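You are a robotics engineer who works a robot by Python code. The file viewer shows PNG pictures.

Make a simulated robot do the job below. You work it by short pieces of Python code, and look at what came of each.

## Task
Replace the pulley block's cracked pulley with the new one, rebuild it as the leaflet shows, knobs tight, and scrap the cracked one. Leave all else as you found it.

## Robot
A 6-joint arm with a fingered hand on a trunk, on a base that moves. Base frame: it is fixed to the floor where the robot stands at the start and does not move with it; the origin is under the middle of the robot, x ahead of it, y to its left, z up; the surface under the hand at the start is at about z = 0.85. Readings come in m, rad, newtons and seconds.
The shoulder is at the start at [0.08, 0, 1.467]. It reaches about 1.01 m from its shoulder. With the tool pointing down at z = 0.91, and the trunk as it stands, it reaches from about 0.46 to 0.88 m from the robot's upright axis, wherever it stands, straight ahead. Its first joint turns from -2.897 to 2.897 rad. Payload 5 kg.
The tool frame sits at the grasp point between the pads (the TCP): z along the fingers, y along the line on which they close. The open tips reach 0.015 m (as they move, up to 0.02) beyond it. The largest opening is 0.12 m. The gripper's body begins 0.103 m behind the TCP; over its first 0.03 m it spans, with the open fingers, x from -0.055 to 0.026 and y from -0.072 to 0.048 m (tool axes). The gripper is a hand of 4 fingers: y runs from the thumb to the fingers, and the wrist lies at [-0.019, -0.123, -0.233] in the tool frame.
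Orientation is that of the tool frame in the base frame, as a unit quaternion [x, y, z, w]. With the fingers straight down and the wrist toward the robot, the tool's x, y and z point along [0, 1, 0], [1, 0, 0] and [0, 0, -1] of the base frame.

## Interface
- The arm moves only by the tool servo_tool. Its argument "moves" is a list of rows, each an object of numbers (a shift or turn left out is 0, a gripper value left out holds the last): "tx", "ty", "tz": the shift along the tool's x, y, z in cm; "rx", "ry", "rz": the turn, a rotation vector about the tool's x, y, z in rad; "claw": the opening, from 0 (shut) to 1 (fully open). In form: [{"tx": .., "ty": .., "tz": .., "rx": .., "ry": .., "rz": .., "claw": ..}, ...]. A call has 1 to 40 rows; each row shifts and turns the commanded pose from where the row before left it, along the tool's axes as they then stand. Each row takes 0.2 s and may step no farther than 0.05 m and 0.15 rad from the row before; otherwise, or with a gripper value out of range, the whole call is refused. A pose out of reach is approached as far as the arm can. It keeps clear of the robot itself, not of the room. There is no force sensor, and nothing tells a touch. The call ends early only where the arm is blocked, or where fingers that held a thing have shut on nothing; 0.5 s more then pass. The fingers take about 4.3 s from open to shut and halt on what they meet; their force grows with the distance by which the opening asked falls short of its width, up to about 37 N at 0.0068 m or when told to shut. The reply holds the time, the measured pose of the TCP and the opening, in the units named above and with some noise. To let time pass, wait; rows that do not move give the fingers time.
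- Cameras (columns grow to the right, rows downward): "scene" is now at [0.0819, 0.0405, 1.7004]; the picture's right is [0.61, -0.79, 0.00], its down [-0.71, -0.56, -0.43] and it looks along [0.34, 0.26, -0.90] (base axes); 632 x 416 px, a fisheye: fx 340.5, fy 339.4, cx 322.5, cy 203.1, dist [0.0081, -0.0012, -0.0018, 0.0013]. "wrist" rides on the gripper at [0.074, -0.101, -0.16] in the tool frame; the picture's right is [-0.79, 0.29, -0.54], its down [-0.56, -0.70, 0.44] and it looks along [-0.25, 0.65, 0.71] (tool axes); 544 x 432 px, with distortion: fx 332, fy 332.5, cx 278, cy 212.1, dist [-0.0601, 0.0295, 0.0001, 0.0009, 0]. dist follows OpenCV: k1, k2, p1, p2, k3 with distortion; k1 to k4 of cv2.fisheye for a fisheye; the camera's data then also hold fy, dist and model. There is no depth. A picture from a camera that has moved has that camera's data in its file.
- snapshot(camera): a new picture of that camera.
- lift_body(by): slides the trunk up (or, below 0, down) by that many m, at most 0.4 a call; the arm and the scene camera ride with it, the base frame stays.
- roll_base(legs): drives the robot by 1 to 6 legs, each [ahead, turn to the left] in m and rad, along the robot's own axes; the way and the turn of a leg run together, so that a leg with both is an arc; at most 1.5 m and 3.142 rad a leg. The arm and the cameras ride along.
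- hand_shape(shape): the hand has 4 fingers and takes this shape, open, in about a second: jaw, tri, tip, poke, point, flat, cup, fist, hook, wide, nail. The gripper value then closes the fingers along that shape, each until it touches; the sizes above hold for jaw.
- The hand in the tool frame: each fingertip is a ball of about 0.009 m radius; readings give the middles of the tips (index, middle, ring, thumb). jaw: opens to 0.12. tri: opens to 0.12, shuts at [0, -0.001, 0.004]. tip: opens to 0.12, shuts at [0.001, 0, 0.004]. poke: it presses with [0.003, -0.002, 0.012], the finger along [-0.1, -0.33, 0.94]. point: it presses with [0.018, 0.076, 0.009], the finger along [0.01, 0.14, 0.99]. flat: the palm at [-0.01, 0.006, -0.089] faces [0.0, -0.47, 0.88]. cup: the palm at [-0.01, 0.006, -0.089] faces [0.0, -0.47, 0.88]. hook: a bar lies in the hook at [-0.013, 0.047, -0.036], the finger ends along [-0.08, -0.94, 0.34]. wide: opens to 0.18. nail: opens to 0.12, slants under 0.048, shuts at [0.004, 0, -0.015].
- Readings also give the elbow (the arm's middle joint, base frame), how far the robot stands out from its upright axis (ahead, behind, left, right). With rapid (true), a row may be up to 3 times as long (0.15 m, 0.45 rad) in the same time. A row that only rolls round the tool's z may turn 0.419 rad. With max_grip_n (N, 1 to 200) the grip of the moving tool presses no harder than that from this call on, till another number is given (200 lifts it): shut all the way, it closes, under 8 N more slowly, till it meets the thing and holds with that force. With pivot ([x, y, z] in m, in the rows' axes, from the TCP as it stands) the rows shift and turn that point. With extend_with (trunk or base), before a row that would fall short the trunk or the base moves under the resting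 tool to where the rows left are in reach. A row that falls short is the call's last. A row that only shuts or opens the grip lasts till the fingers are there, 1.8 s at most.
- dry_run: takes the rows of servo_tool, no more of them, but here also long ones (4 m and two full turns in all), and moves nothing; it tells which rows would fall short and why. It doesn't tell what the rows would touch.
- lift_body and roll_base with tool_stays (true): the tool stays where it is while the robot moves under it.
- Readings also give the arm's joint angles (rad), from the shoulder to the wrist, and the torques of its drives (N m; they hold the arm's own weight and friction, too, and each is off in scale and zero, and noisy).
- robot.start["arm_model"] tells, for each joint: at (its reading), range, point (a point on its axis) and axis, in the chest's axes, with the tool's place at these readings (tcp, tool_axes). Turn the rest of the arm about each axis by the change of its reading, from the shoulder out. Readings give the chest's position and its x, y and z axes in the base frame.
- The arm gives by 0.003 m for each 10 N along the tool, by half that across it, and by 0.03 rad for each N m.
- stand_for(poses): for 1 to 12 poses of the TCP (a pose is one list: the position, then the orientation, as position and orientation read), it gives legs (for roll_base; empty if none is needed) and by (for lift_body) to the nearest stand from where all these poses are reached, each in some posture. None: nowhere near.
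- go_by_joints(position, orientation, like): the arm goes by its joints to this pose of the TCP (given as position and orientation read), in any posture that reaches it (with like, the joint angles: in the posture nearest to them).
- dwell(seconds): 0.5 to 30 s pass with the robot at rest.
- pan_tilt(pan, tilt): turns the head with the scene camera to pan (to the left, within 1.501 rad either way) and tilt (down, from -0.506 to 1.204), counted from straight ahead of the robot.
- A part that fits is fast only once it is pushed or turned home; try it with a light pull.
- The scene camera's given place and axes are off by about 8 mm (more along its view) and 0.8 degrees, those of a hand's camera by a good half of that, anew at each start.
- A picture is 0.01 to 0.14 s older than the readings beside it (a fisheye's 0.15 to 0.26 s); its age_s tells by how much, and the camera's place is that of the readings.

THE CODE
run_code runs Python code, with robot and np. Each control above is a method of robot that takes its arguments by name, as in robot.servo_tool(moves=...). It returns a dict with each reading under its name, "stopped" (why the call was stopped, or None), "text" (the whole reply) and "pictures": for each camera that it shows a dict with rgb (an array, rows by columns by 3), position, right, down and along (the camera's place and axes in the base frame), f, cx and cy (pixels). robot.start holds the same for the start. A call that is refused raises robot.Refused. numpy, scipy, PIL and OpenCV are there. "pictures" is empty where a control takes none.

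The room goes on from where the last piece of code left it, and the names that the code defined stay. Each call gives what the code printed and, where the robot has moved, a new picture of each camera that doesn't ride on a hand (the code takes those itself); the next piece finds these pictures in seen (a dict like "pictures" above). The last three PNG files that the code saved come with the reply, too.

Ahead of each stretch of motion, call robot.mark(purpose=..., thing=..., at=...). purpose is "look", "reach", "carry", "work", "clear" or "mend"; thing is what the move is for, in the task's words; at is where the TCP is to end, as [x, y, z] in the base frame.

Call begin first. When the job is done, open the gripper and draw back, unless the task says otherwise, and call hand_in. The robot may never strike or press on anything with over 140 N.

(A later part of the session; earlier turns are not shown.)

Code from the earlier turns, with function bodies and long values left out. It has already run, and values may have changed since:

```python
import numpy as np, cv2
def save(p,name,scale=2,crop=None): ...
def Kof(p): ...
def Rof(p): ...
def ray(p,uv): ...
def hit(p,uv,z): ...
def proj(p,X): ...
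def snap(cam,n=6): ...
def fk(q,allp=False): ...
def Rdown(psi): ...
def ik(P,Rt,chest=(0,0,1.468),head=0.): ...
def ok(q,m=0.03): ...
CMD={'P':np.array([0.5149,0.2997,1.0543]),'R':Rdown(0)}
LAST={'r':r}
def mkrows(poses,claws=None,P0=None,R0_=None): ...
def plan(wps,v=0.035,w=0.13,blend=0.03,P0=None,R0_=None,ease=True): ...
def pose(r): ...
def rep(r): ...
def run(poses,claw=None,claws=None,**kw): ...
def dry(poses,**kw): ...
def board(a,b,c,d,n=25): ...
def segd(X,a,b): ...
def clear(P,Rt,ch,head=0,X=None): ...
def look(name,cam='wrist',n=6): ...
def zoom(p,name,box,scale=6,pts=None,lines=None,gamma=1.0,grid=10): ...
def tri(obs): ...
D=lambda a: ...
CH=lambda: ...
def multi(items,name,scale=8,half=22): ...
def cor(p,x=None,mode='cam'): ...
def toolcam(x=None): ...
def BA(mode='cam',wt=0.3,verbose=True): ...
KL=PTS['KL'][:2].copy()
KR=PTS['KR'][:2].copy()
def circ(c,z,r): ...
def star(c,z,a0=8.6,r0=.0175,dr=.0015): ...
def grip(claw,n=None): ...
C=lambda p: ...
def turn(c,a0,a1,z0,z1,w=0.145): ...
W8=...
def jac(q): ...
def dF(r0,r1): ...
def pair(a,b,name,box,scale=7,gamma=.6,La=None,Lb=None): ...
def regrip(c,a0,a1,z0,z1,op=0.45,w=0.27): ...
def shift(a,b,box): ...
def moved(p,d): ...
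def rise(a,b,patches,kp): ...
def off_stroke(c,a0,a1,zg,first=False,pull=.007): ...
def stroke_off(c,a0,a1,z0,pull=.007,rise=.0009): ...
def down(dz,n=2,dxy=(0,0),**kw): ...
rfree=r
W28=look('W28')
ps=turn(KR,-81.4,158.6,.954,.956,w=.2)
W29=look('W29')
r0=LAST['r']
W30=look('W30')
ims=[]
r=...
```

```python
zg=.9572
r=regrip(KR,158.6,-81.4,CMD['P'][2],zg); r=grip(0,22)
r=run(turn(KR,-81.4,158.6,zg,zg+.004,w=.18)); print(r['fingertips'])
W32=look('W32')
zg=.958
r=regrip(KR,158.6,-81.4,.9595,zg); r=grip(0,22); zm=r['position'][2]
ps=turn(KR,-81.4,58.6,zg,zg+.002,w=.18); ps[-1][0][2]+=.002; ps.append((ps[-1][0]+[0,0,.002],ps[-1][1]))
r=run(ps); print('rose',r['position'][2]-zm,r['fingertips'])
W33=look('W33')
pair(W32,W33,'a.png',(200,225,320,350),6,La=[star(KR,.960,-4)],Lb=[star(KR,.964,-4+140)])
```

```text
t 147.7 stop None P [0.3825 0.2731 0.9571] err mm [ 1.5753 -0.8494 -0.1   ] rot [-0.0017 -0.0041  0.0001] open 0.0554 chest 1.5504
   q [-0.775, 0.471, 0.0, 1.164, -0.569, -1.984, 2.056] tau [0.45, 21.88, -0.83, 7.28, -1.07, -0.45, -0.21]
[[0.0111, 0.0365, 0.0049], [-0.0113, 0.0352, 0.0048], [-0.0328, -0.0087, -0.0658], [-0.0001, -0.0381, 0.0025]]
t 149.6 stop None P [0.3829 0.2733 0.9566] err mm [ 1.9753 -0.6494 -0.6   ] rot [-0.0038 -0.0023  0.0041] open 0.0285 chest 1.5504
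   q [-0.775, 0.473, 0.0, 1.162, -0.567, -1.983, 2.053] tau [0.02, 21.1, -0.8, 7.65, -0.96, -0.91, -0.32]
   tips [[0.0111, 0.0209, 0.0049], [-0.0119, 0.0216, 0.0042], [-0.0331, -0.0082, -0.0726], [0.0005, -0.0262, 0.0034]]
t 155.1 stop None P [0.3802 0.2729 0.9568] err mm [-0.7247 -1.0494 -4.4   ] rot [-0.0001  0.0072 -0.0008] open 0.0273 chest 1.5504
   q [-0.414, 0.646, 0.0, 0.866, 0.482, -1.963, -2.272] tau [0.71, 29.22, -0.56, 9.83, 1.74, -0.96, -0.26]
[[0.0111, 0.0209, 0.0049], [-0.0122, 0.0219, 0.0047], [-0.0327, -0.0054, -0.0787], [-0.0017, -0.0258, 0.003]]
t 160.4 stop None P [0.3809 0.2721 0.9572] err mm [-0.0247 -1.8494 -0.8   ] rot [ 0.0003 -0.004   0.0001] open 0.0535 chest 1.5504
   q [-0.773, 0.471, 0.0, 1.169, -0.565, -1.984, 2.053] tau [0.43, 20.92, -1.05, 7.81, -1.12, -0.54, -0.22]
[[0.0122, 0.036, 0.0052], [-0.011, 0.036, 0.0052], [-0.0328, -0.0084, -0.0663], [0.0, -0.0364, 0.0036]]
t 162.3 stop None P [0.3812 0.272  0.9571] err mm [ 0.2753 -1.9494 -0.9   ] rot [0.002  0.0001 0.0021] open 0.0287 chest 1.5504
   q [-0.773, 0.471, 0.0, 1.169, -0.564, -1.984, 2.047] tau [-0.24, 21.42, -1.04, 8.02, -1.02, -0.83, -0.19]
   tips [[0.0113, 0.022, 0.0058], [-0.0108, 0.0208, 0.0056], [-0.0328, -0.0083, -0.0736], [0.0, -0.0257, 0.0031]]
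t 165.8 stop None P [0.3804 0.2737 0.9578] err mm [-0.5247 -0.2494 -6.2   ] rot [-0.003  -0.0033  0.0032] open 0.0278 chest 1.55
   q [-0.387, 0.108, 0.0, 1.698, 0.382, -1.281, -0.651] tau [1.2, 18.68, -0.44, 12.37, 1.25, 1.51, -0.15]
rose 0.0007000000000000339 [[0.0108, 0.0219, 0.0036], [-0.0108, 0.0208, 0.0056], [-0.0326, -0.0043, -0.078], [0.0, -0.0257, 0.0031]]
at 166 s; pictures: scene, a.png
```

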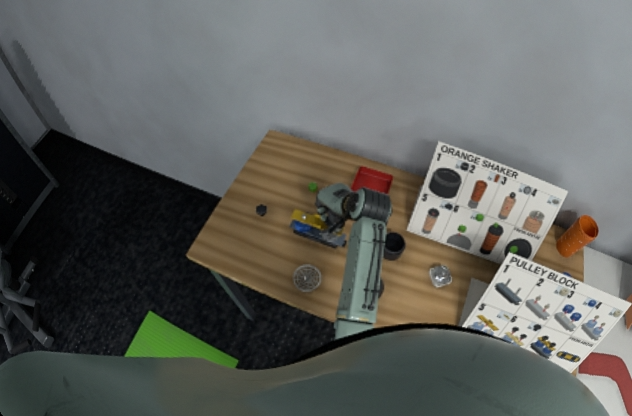

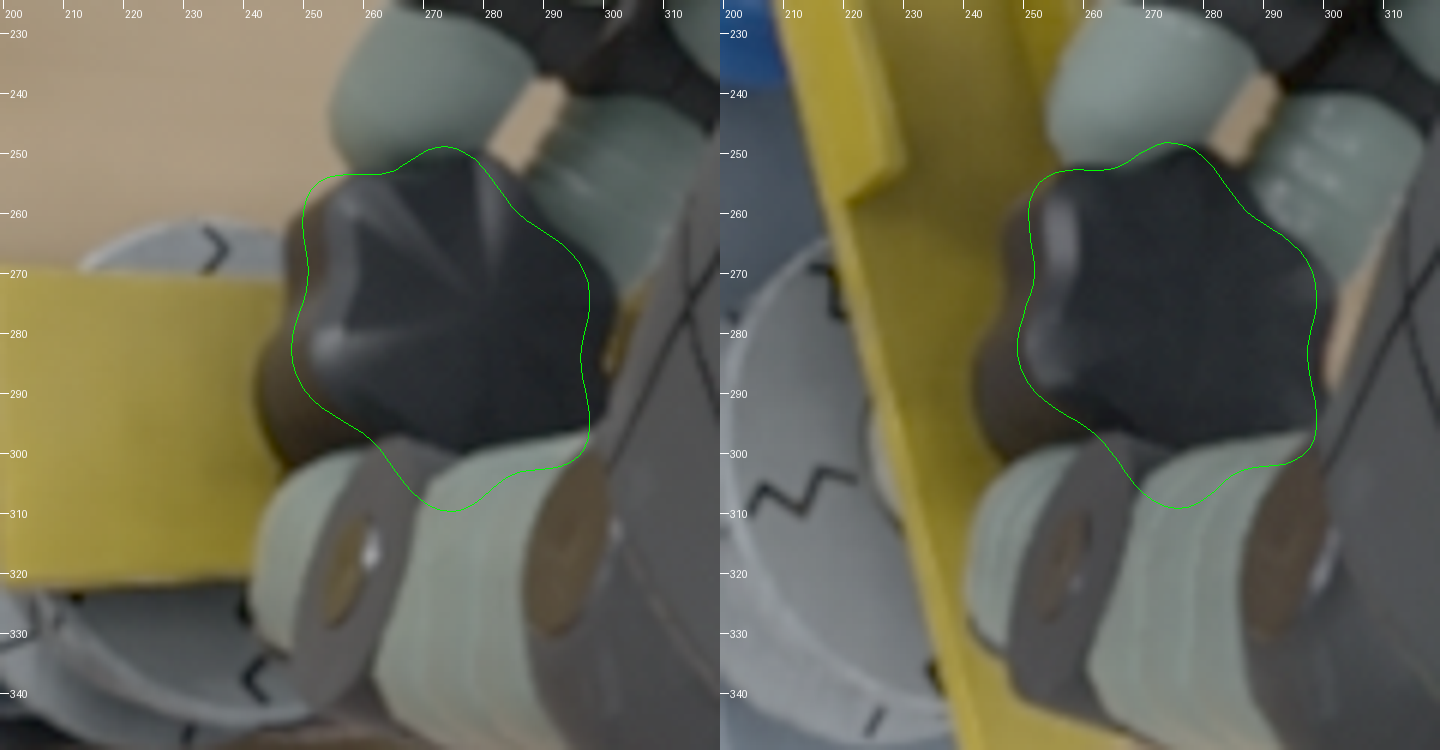

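```python
ps=turn(KR,58.6,163,.964,.964,w=.15); d=dry(ps)
if 'every row' in d['text']:
    r=run(ps); print('rose',r['position'][2]-zm,r['fingertips'])
    W34=look('W34')
    pair(W32,W34,'a.png',(200,225,320,350),6)
```

```text
every row is in reach
fingertips at the last pose, as now bent (base frame): [[0.357, 0.269, 0.959], [0.364, 0.29, 0.958], [0.396, 0.303, 1.041], [0.406, 0.265, 0.96]]
t 168.8 stop None P [0.3805 0.2723 0.9587] err mm [-0.4247 -1.6494 -5.3   ] rot [ 0.0048  0.0036 -0.0071] open 0.0273 chest 1.5502
   q [-0.426, 0.661, 0.0, 0.843, 0.454, -1.979, -2.337] tau [-0.12, 30.54, -0.92, 9.63, 1.75, -1.62, -0.16]
rose 0.0016000000000000458 [[0.0104, 0.0216, 0.0041], [-0.0108, 0.0208, 0.0056], [-0.0326, -0.0043, -0.078], [0.0, -0.0257, 0.0031]]
at 169 s; pictures: scene, a.png
```

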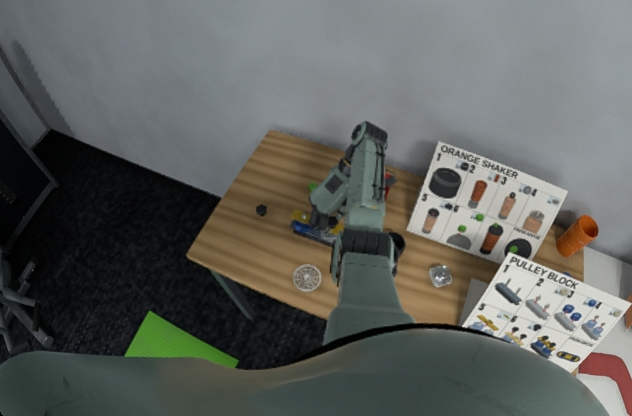

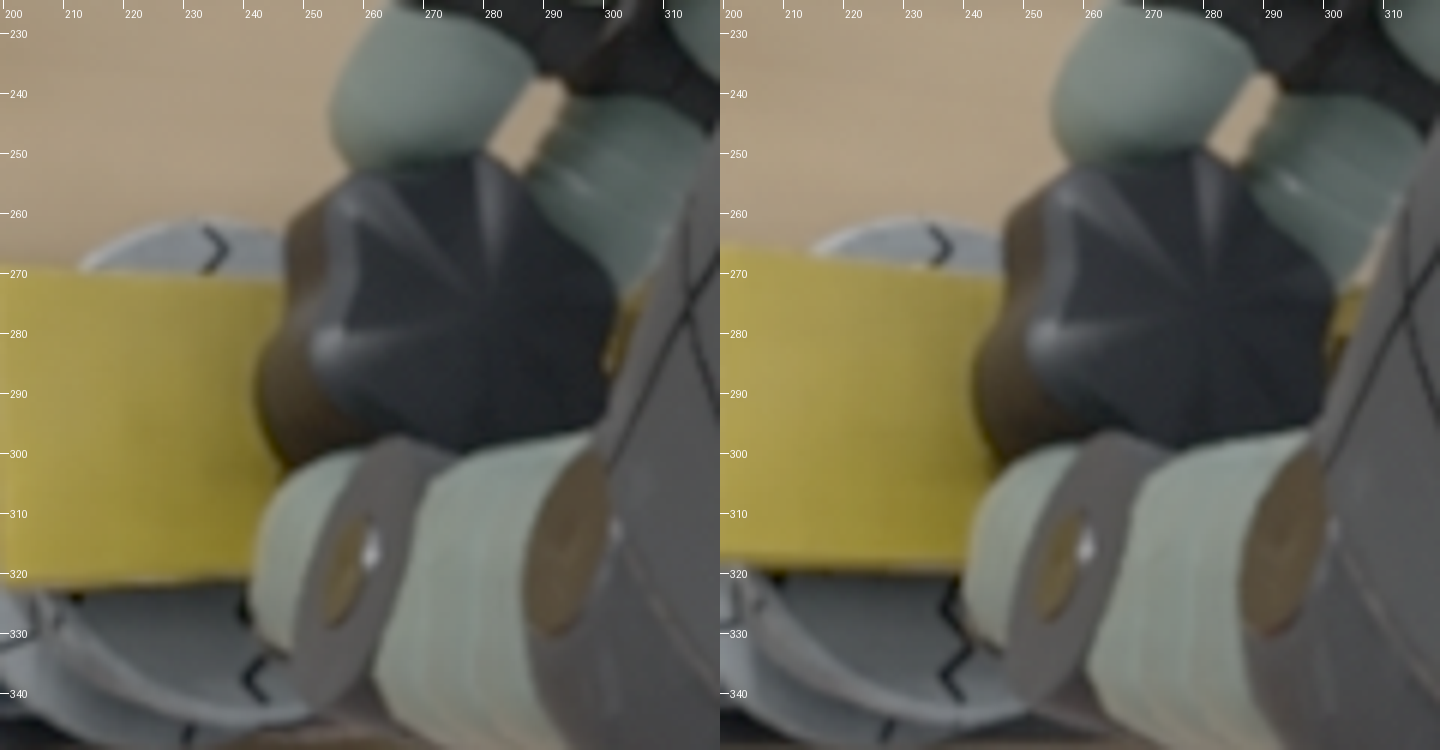

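```python
zg=.9595
r=regrip(KR,163,87,.961,zg); r=grip(0,22); zm=r['position'][2]
ps=turn(KR,87,145,zg,zg+.006,w=.14)
r=run(ps); print('rose',r['position'][2]-zm,r['fingertips'])
W35=look('W35')
pair(W34,W35,'a.png',(200,225,320,350),6)
```

```text
t 171.7 stop None P [0.3807 0.2742 0.9579] err mm [-0.2247  0.2506 -1.6   ] rot [ 0.004  -0.0001 -0.0056] open 0.0556 chest 1.5515
   q [-0.319, 0.243, 0.0, 1.52, 0.6, -1.504, -1.155] tau [0.16, 17.16, -0.85, 8.68, 1.45, 0.57, -0.23]
[[0.0111, 0.0366, 0.0042], [-0.0115, 0.0358, 0.0047], [-0.0331, -0.0075, -0.0658], [-0.0002, -0.0376, 0.003]]
t 173.8 stop None P [0.3811 0.2735 0.9581] err mm [ 0.1753 -0.4494 -1.4   ] rot [ 0.0039 -0.0041  0.0004] open 0.0313 chest 1.5515
   q [-0.319, 0.243, 0.0, 1.518, 0.6, -1.504, -1.162] tau [-0.23, 17.67, -0.37, 8.57, 1.65, 0.6, -0.18]
   tips [[0.0118, 0.0233, 0.0042], [-0.0107, 0.0238, 0.0043], [-0.0334, -0.0078, -0.0708], [0.0001, -0.0236, 0.0037]]
t 176.1 stop None P [0.3819 0.274  0.9639] err mm [ 0.9753  0.0506 -1.6   ] rot [-0.0009  0.0018 -0.0022] open 0.0301 chest 1.5515
   q [-0.379, 0.571, 0.0, 1.023, 0.567, -1.927, -2.04] tau [0.01, 22.29, -1.11, 7.69, 1.11, -0.62, -0.16]
rose 0.005800000000000027 [[0.0118, 0.0233, 0.0042], [-0.0119, 0.0231, 0.0037], [-0.0325, -0.0047, -0.0786], [0.0002, -0.0247, 0.0031]]
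at 176 s; pictures: scene, a.png
```

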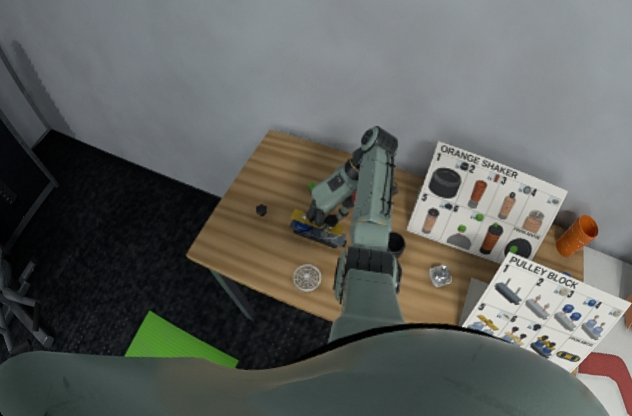

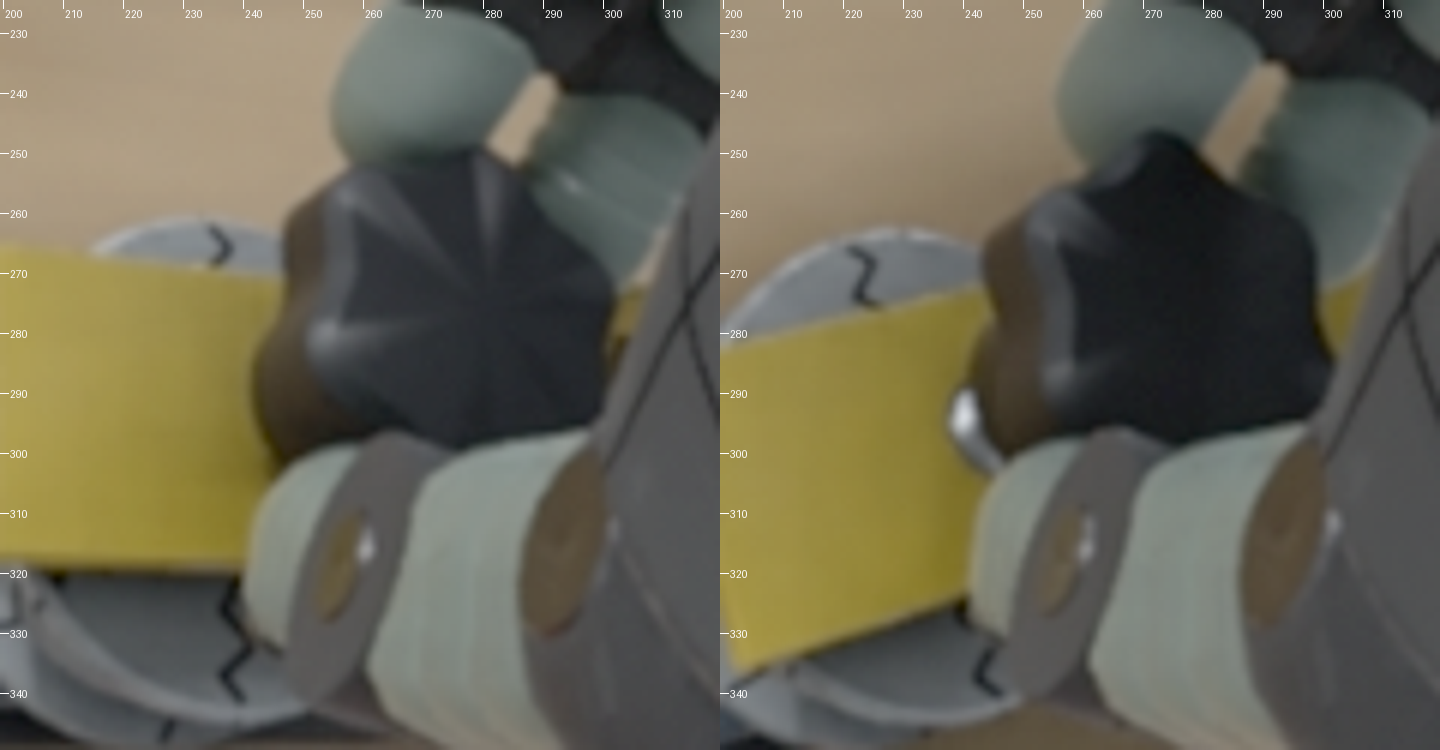

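```python
SPR=np.array([0.27,0.55])
robot.mark(purpose='carry',thing='right knob, to the table',at=[*SPR,0.875])
ps=plan([((*KR,.992),D(138)),((0.30,0.46,.985),D(92)),((*SPR,.94),D(72)),((*SPR,.882),D(70))],v=[.012,.035,.03,.02],blend=.03); d=dry(ps)
r=run(ps); W36=look('W36'); save(W36,'w.png',2)
```

```text
every row is in reach
fingertips at the last pose, as now bent (base frame): [[0.268, 0.574, 0.878], [0.29, 0.567, 0.878], [0.3, 0.533, 0.96], [0.262, 0.526, 0.879]]
t 179.7 stop None P [0.2696 0.5493 0.8801] err mm [-0.4 -0.7 -1.9] rot [-0.0003 -0.002   0.0013] open 0.029 chest 1.5515
   q [-0.955, 0.393, 0.0, 1.07, 0.216, -0.845, -0.367] tau [1.2, 20.95, -0.95, 9.41, 0.64, 1.45, -0.35]
at 180 s; pictures: scene, w.png
```

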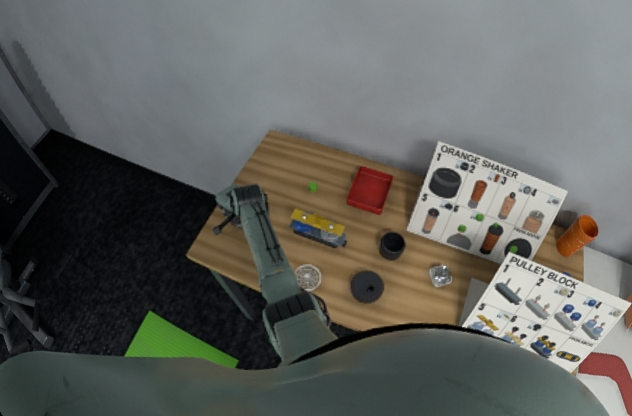

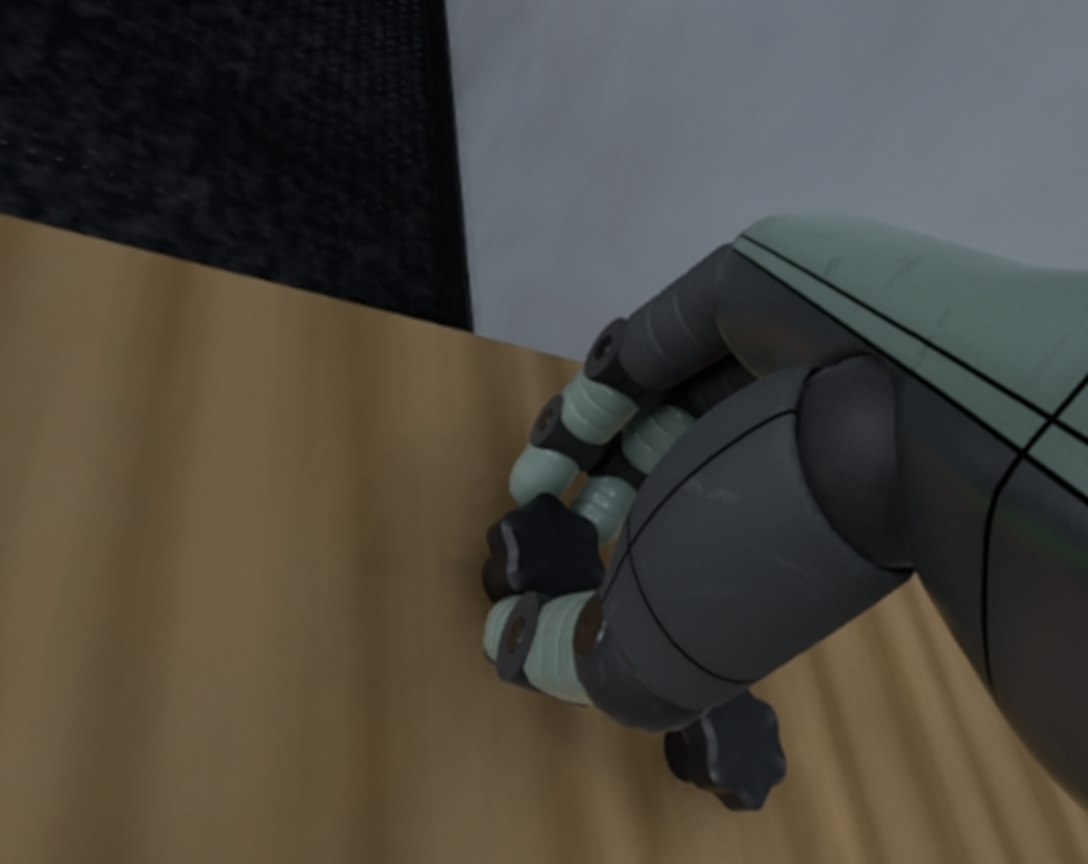

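```python
CMD['P']=CMD['P']+[0,-0.0004,-0.0014]
def settle(dz,n=3,step=.0015,maxn=3,thr=-2.0):
    r0=LAST['r']; r=down(dz,n); tot=dz
    for i in range(maxn):
        f=dF(r0,r)[2]; lag=tot-(r0['position'][2]-r['position'][2])
        if f<thr or (lag>.0015 and f<-1): print('contact',f,lag); return True
        r=down(step,1); tot+=step
    f=dF(r0,r)[2]; print('end',f); return f<thr
if settle(.0065):
    robot.mark(purpose='clear',thing='right knob',at=[*SPR,0.92])
    r=grip(.45); W37=look('W37')
    zoom(C(W37),'a.png',(200,225,320,350),6,lines=[star(SPR,.878,40)],gamma=.6)
```

```text
t 180.6 stop None P [0.2701 0.5499 0.8758] err mm [0.1 0.3 1.7] rot [ 0.0013 -0.0043  0.0013] open 0.029 chest 1.5516
   q [-0.951, 0.396, 0.0, 1.045, 0.222, -0.826, -0.375] tau [0.0, 20.44, -0.91, 8.55, 0.38, 1.29, -0.17]
   moved mm [ 0.5  0.6 -4.3] dF [-0.33  0.76 -2.02 -0.15]
contact -2.02 0.002200000000000029
t 182.1 stop None P [0.2695 0.5489 0.8748] err mm [-0.5 -0.7  0.7] rot [-0.0007 -0.0039  0.0013] open 0.0535 chest 1.5515
   q [-0.953, 0.396, 0.0, 1.044, 0.222, -0.824, -0.375] tau [-0.21, 22.03, -0.99, 9.72, 0.54, 1.34, -0.17]
   tips [[0.0122, 0.0351, 0.0053], [-0.0115, 0.0366, 0.0045], [-0.0332, -0.0083, -0.0657], [-0.0004, -0.0372, 0.0024]]
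at 182 s; pictures: scene, a.png
```

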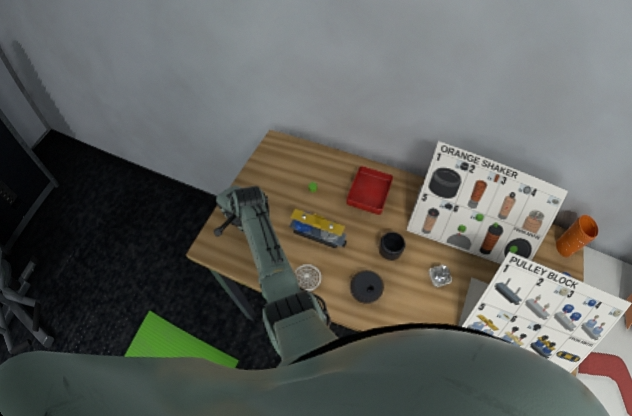

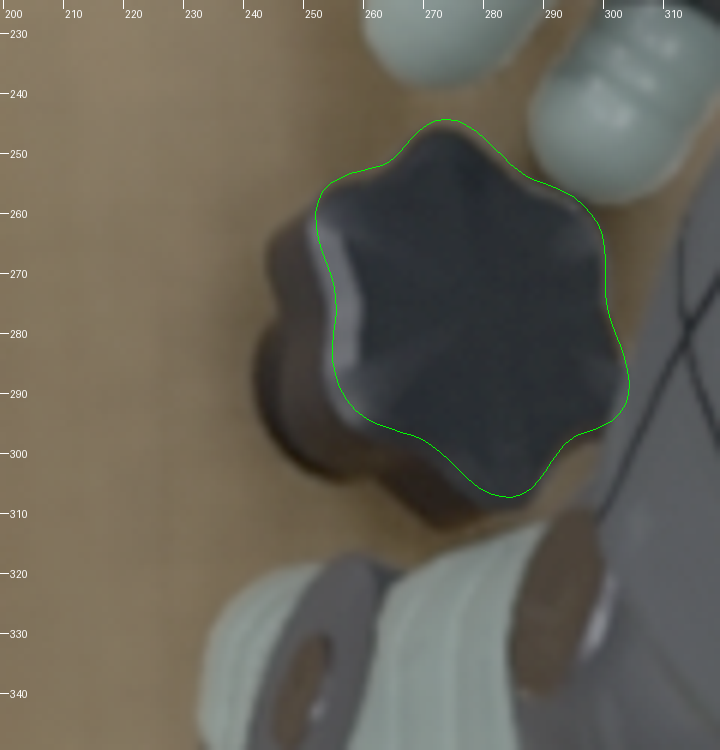

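```python
PC=(KL+KR)/2
robot.mark(purpose='reach',thing='yellow top plate',at=[*PC,0.935])
r=run(plan([((*SPR,.93),D(70)),((0.31,0.44,.975),D(42)),((*PC,.972),D(9.2))],v=[.02,.035,.035]))
W38=look('W38'); save(W38,'w.png',2)
u=np.array([np.cos(np.radians(9.2)),np.sin(np.radians(9.2))]); 
def rect(c,z,hw,hl,ang=9.2,n=8):
    a=np.radians(ang); u=np.array([np.cos(a),np.sin(a)]); v=np.array([-u[1],u[0]])
    K=[np.array(c)+sx*hw*u+sy*hl*v for sx,sy in((1,1),(1,-1),(-1,-1),(-1,1),(1,1))]
    return np.array([[*(K[i]+(K[i+1]-K[i])*t),z] for i in range(4) for t in np.linspace(0,1,n)])
zoom(C(W38),'a.png',(130,220,330,380),7,lines=[rect(PC,.926,.0162,.0785),rect(PC,.938,.0162,.0157),circ(KL,.932,.004),circ(KR,.932,.004)],gamma=.7)
```

```text
t 184.9 stop None P [0.374  0.3144 0.9738] err mm [-0.091  -0.4284  1.8   ] rot [ 0.     0.    -0.002] open 0.054 chest 1.5515
   q [-0.721, 0.103, 0.0, 1.745, -0.339, -1.297, 0.559] tau [0.03, 15.14, -0.61, 9.16, -0.6, 1.25, -0.16]
at 185 s; pictures: scene, w.png, a.png
```

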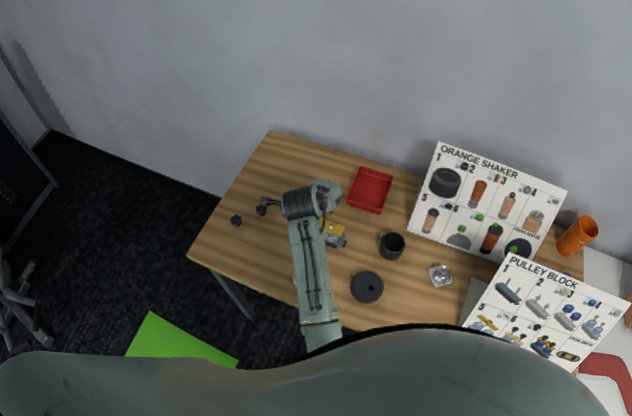

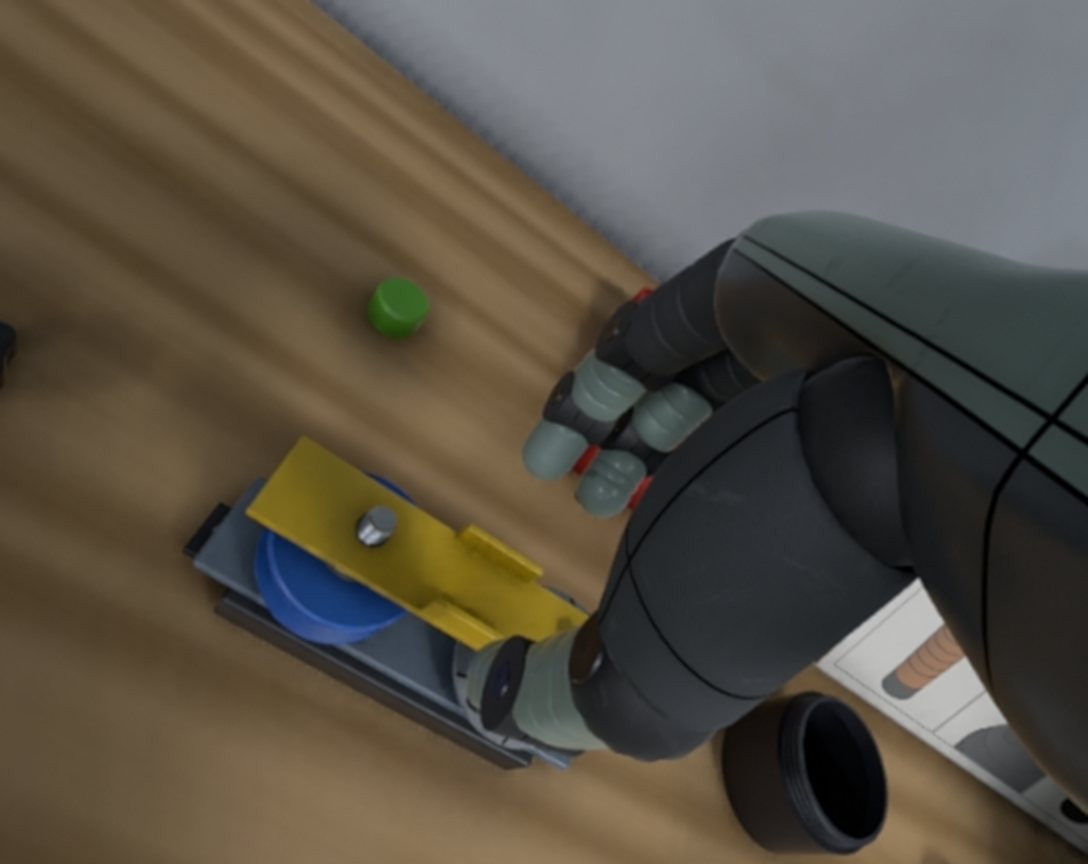

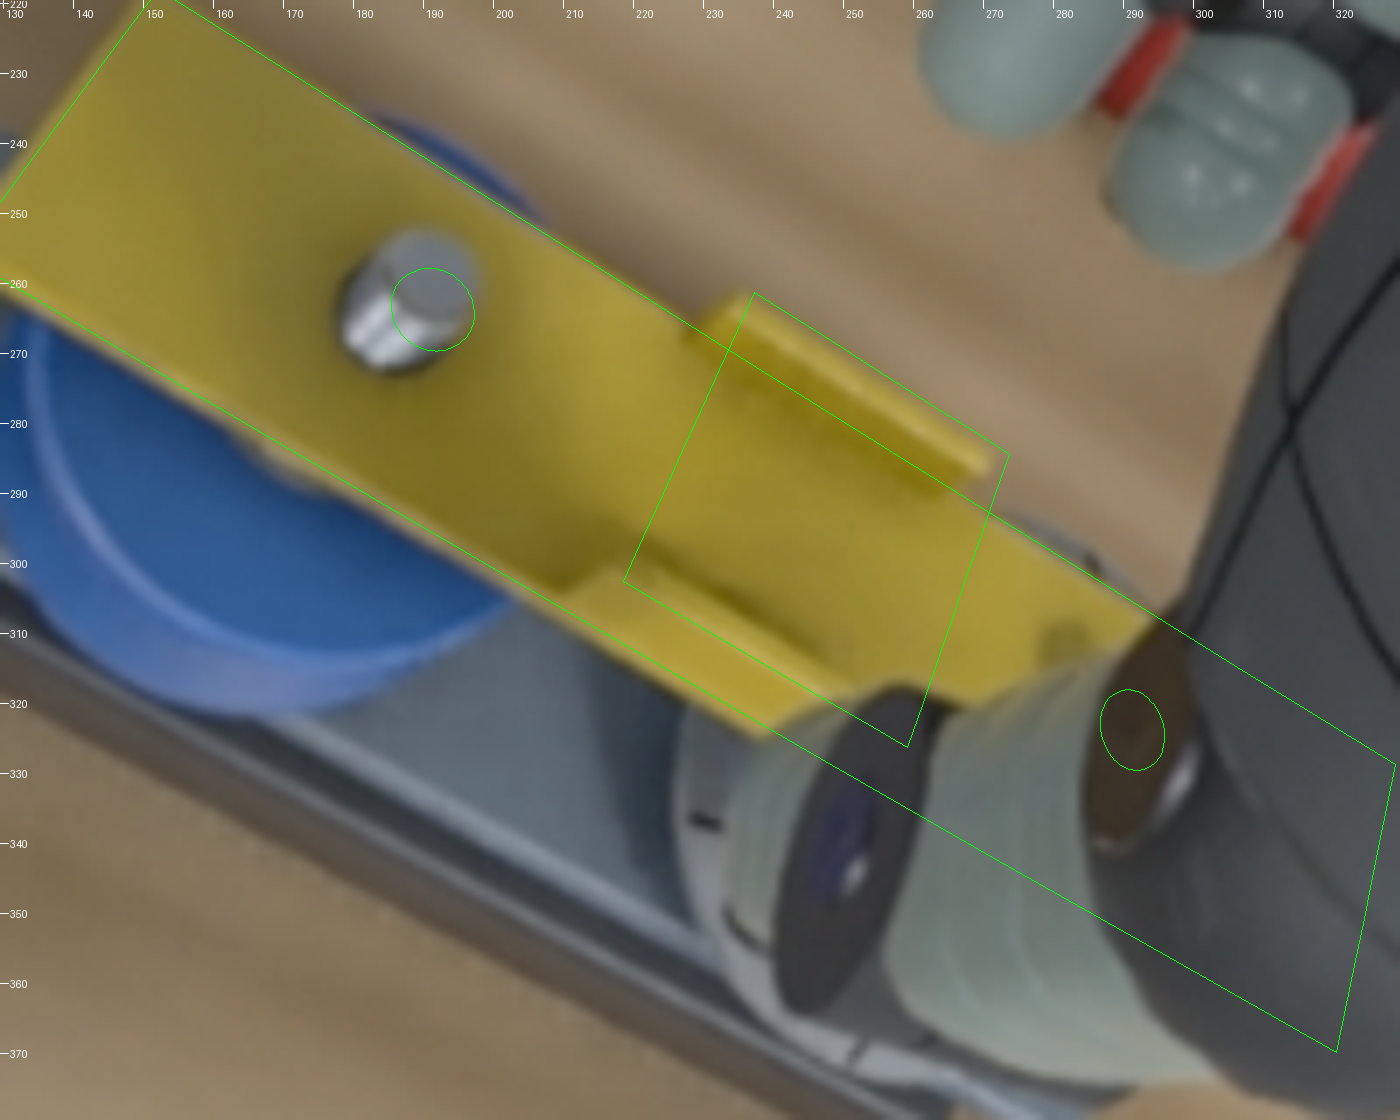

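```python
CMD['P']=CMD['P']+[0,-0.0005,0.0012]
r=run(plan([((PC[0],PC[1]+.0003,.935),D(9.2))],v=.012)); rfree=r
W39=look('W39')
r=grip(0,15); print(dF(rfree,r))
W40=look('W40')
L=[rect(PC,.926,.0162,.0785),rect(PC,.938,.0162,.0157),circ(KL,.938,.004),circ(KR,.938,.004)]
zoom(C(W39),'a.png',(130,170,330,340),6,lines=L,gamma=.7);zoom(C(W40),'b.png',(130,170,330,340),6,lines=L,gamma=.7)
```

```text
t 186.3 stop None P [0.3752 0.3131 0.9341] err mm [ 1.109  -2.0284 -0.9   ] rot [-0.0043  0.0011 -0.0005] open 0.054 chest 1.5515
   q [-0.723, 0.096, 0.0, 1.642, -0.353, -1.194, 0.597] tau [0.78, 13.8, -0.52, 10.2, -0.58, 1.33, -0.3]
t 188.2 stop None P [0.3751 0.3147 0.9332] err mm [ 1.009  -0.4284 -1.8   ] rot [-0.0015  0.0013 -0.0005] open 0.029 chest 1.5515
   q [-0.721, 0.094, 0.0, 1.641, -0.353, -1.19, 0.599] tau [0.0, 13.96, -0.5, 9.71, -0.45, 1.04, -0.12]
   tips [[0.0112, 0.0202, 0.0055], [-0.0117, 0.0219, 0.0044], [-0.0339, -0.0077, -0.072], [-0.0004, -0.0233, 0.0029]]
[-1.25  0.31  0.01 -0.22]
at 188 s; pictures: scene, a.png, b.png
```

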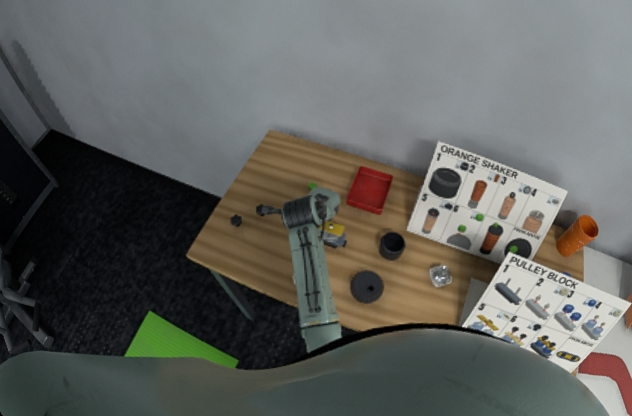

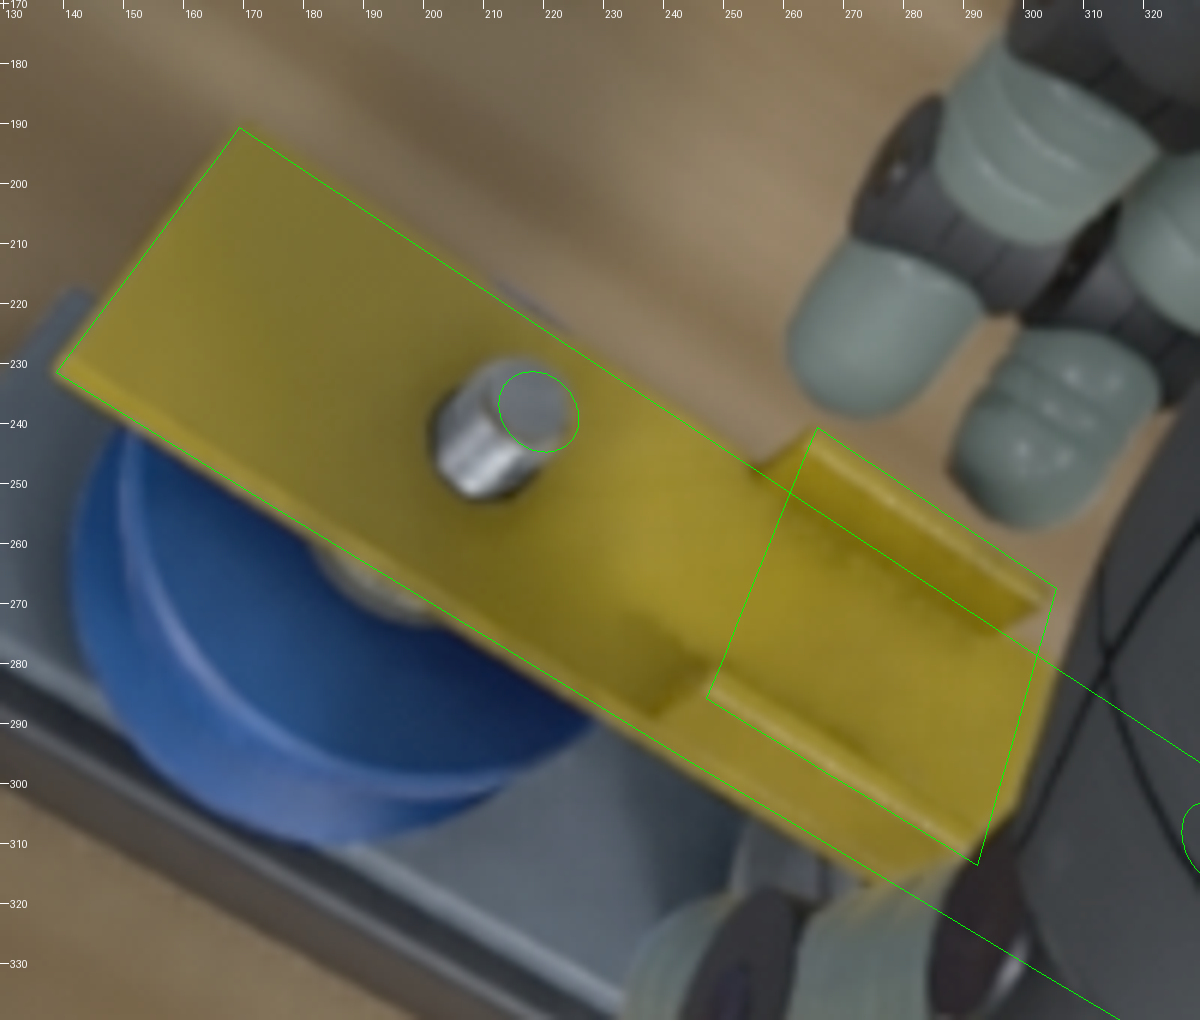

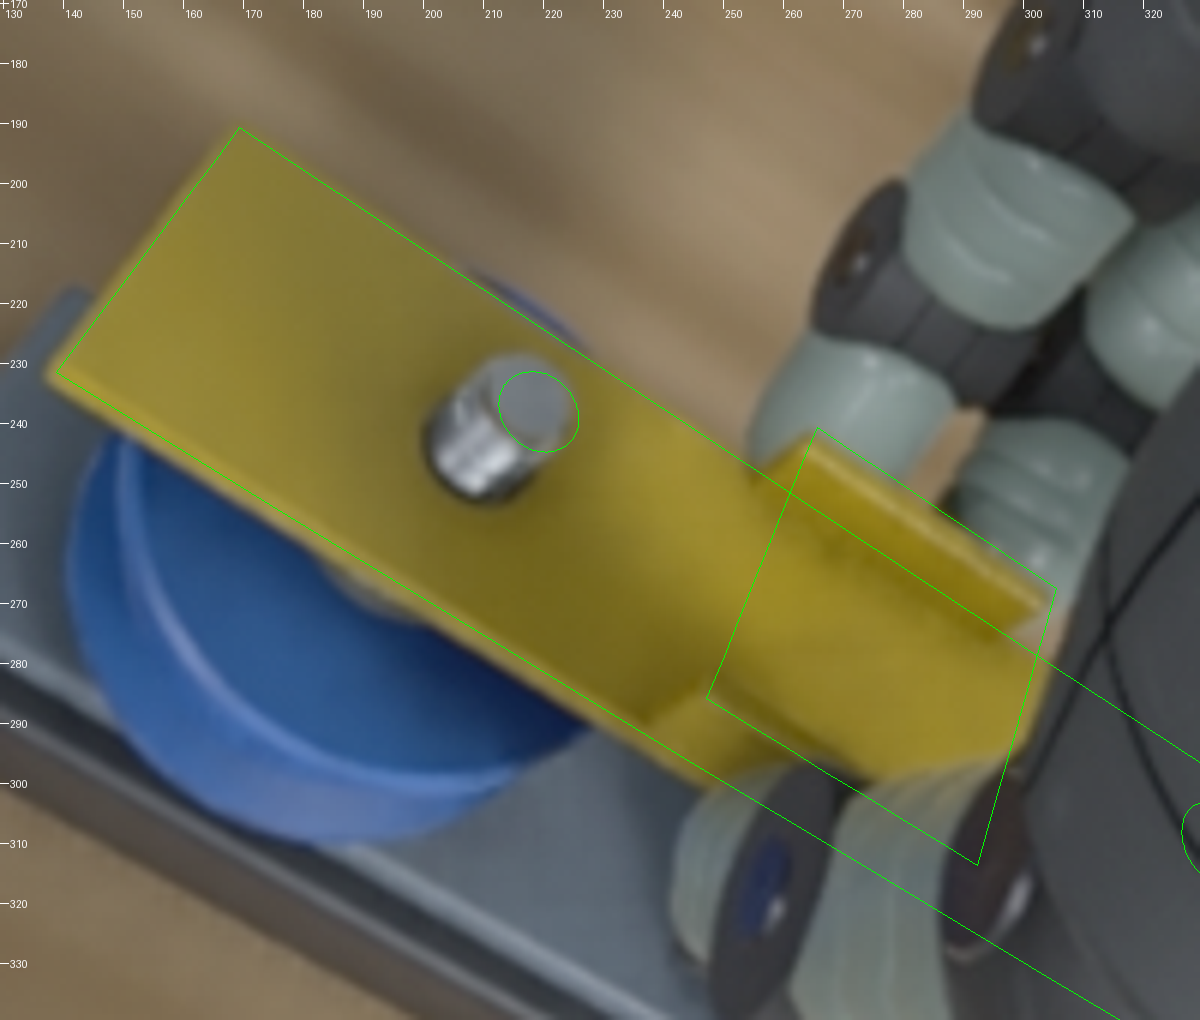

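```python
SPP=np.array([0.238,0.405])
robot.mark(purpose='carry',thing='yellow top plate, to the table',at=[*SPP,0.861])
r0=LAST['r']
r=run(plan([(CMD['P']+[0.0003,0,.028],D(9.2))],v=.006)); print(r['fingertips'],dF(r0,r))
W41=look('W41'); zoom(C(W41),'a.png',(110,170,330,360),6,gamma=.7)
```

```text
t 189.7 stop None P [0.3749 0.3154 0.9626] err mm [ 0.509   0.2716 -0.4   ] rot [-0.0043  0.0011 -0.0005] open 0.0275 chest 1.5515
   q [-0.723, 0.103, 0.0, 1.717, -0.344, -1.271, 0.569] tau [0.08, 15.7, -0.23, 9.72, -0.58, 1.43, -0.17]
[[0.0112, 0.0202, 0.0055], [-0.0119, 0.0209, 0.0035], [-0.0332, -0.0051, -0.078], [-0.0005, -0.0253, 0.0034]] [ 1.89  0.73 -0.09  0.11]
at 190 s; pictures: scene, a.png
```

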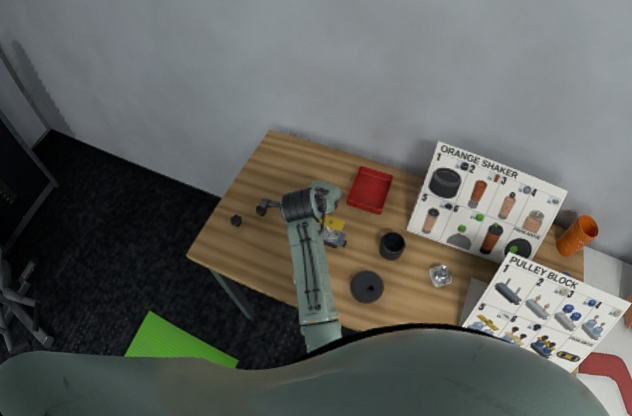

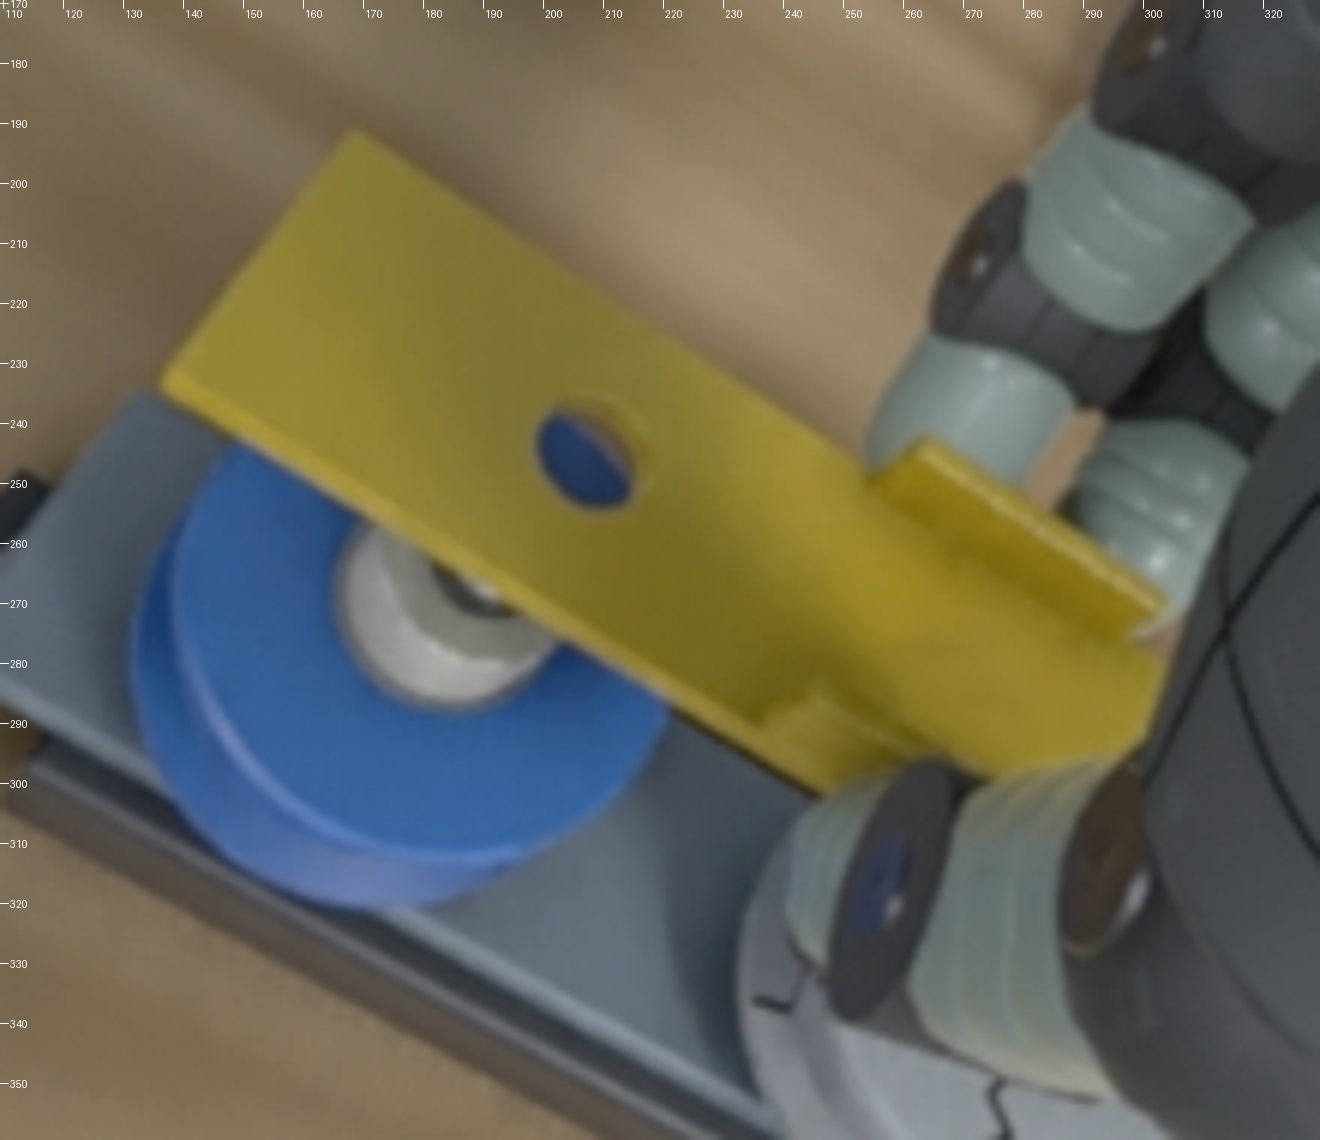

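```python
print('strainer',hit(C(W8),(124,156),.856),hit(C(W8),(170,165),.856))
ps=plan([((SPP[0]+.02,SPP[1]-.012,.96),D(9.2)),((*SPP,.90),D(9.2)),((*SPP,.869),D(9.2))],v=[.03,.025,.015],blend=.04); d=dry(ps)
r=run(ps); W42=look('W42'); save(W42,'w.png',2); print(r['fingertips'])
```

```text
strainer [0.2407 0.2639 0.856 ] [0.2339 0.3044 0.856 ]
every row is in reach
fingertips at the last pose, as now bent (base frame): [[0.257, 0.419, 0.864], [0.261, 0.396, 0.865], [0.239, 0.371, 0.947], [0.214, 0.401, 0.866]]
t 192.4 stop None P [0.2403 0.4048 0.8692] err mm [ 2.3 -0.2  0.2] rot [-0.0043  0.0011 -0.0005] open 0.0272 chest 1.5515
   q [-1.117, 0.075, 0.0, 1.475, -0.557, -1.201, 1.066] tau [0.13, 14.43, -0.9, 9.36, -1.18, 1.0, -0.16]
[[0.0112, 0.0202, 0.0055], [-0.0119, 0.0209, 0.0035], [-0.0332, -0.0051, -0.078], [-0.0005, -0.0253, 0.0034]]
at 192 s; pictures: scene, w.png
```

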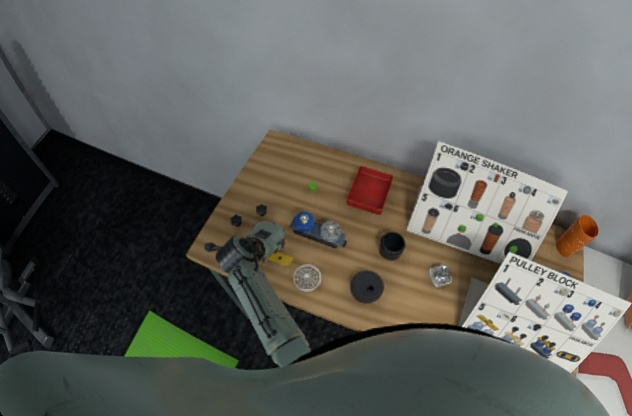

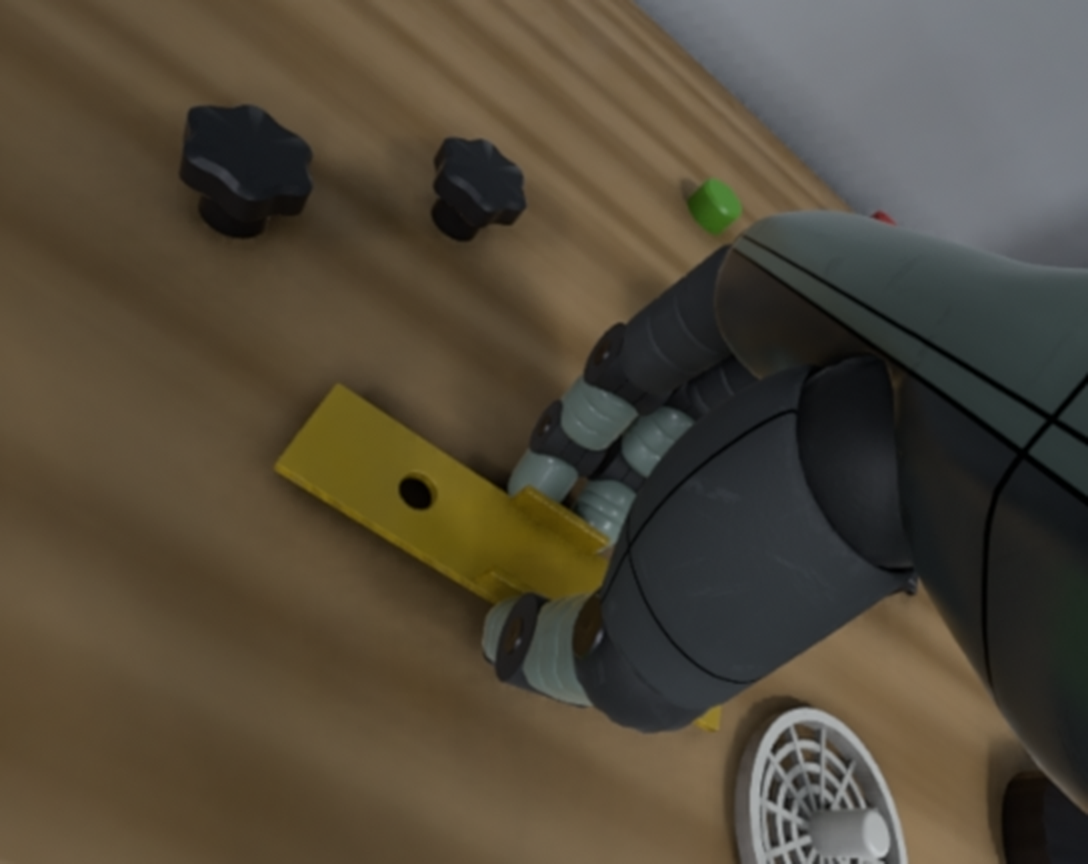

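```python
CMD['P']=CMD['P']+[0.001,0,0]
if settle(.007):
    W43a=look('W43a')
    robot.mark(purpose='clear',thing='yellow top plate',at=[*SPP,0.92])
    r=run([(CMD['P']+[0,0,.001],CMD['R'])],claw=.43); r=grip(.43); W43=look('W43')
    L=[rect(CMD['P'][:2],.8535,.0162,.0785)]
    pair(W43a,W43,'a.png',(120,170,330,350),4,La=L,Lb=L)
```

```text
t 193.2 stop None P [0.2372 0.4042 0.8651] err mm [-1.8 -0.8  3.1] rot [ 0.0002 -0.0028 -0.0005] open 0.0271 chest 1.551
   q [-1.119, 0.077, 0.0, 1.459, -0.56, -1.185, 1.077] tau [-0.41, 11.57, -0.49, 6.25, -0.33, 0.54, -0.29]
   moved mm [-3.1 -0.6 -4.1] dF [-0.89  0.42 -6.75  0.06]
contact -6.75 0.0029000000000000076
t 194.9 stop None P [0.2382 0.4055 0.8666] err mm [-0.8  0.5  3.6] rot [0.     0.     0.0023] open 0.0566 chest 1.5509
   q [-1.117, 0.077, 0.0, 1.461, -0.557, -1.189, 1.073] tau [-0.12, 12.51, -0.65, 7.18, -0.86, 0.67, -0.22]
t 196.1 stop stopped in row 1: the held thing left the tool; the commanded pose is now the measured one P [0.2387 0.4057 0.8666] err mm [-0.3  0.7  3.6] rot [-0.0011 -0.0043  0.0023] open 0.0574 chest 1.5513
   q [-1.119, 0.075, 0.0, 1.463, -0.56, -1.187, 1.077] tau [0.66, 13.62, -0.58, 8.61, -0.86, 0.69, -0.26]
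   tips [[0.0118, 0.038, 0.0052], [-0.011, 0.0349, 0.0041], [-0.0333, -0.0084, -0.0658], [0.0003, -0.0409, 0.0037]]
at 196 s; pictures: scene, a.png
```

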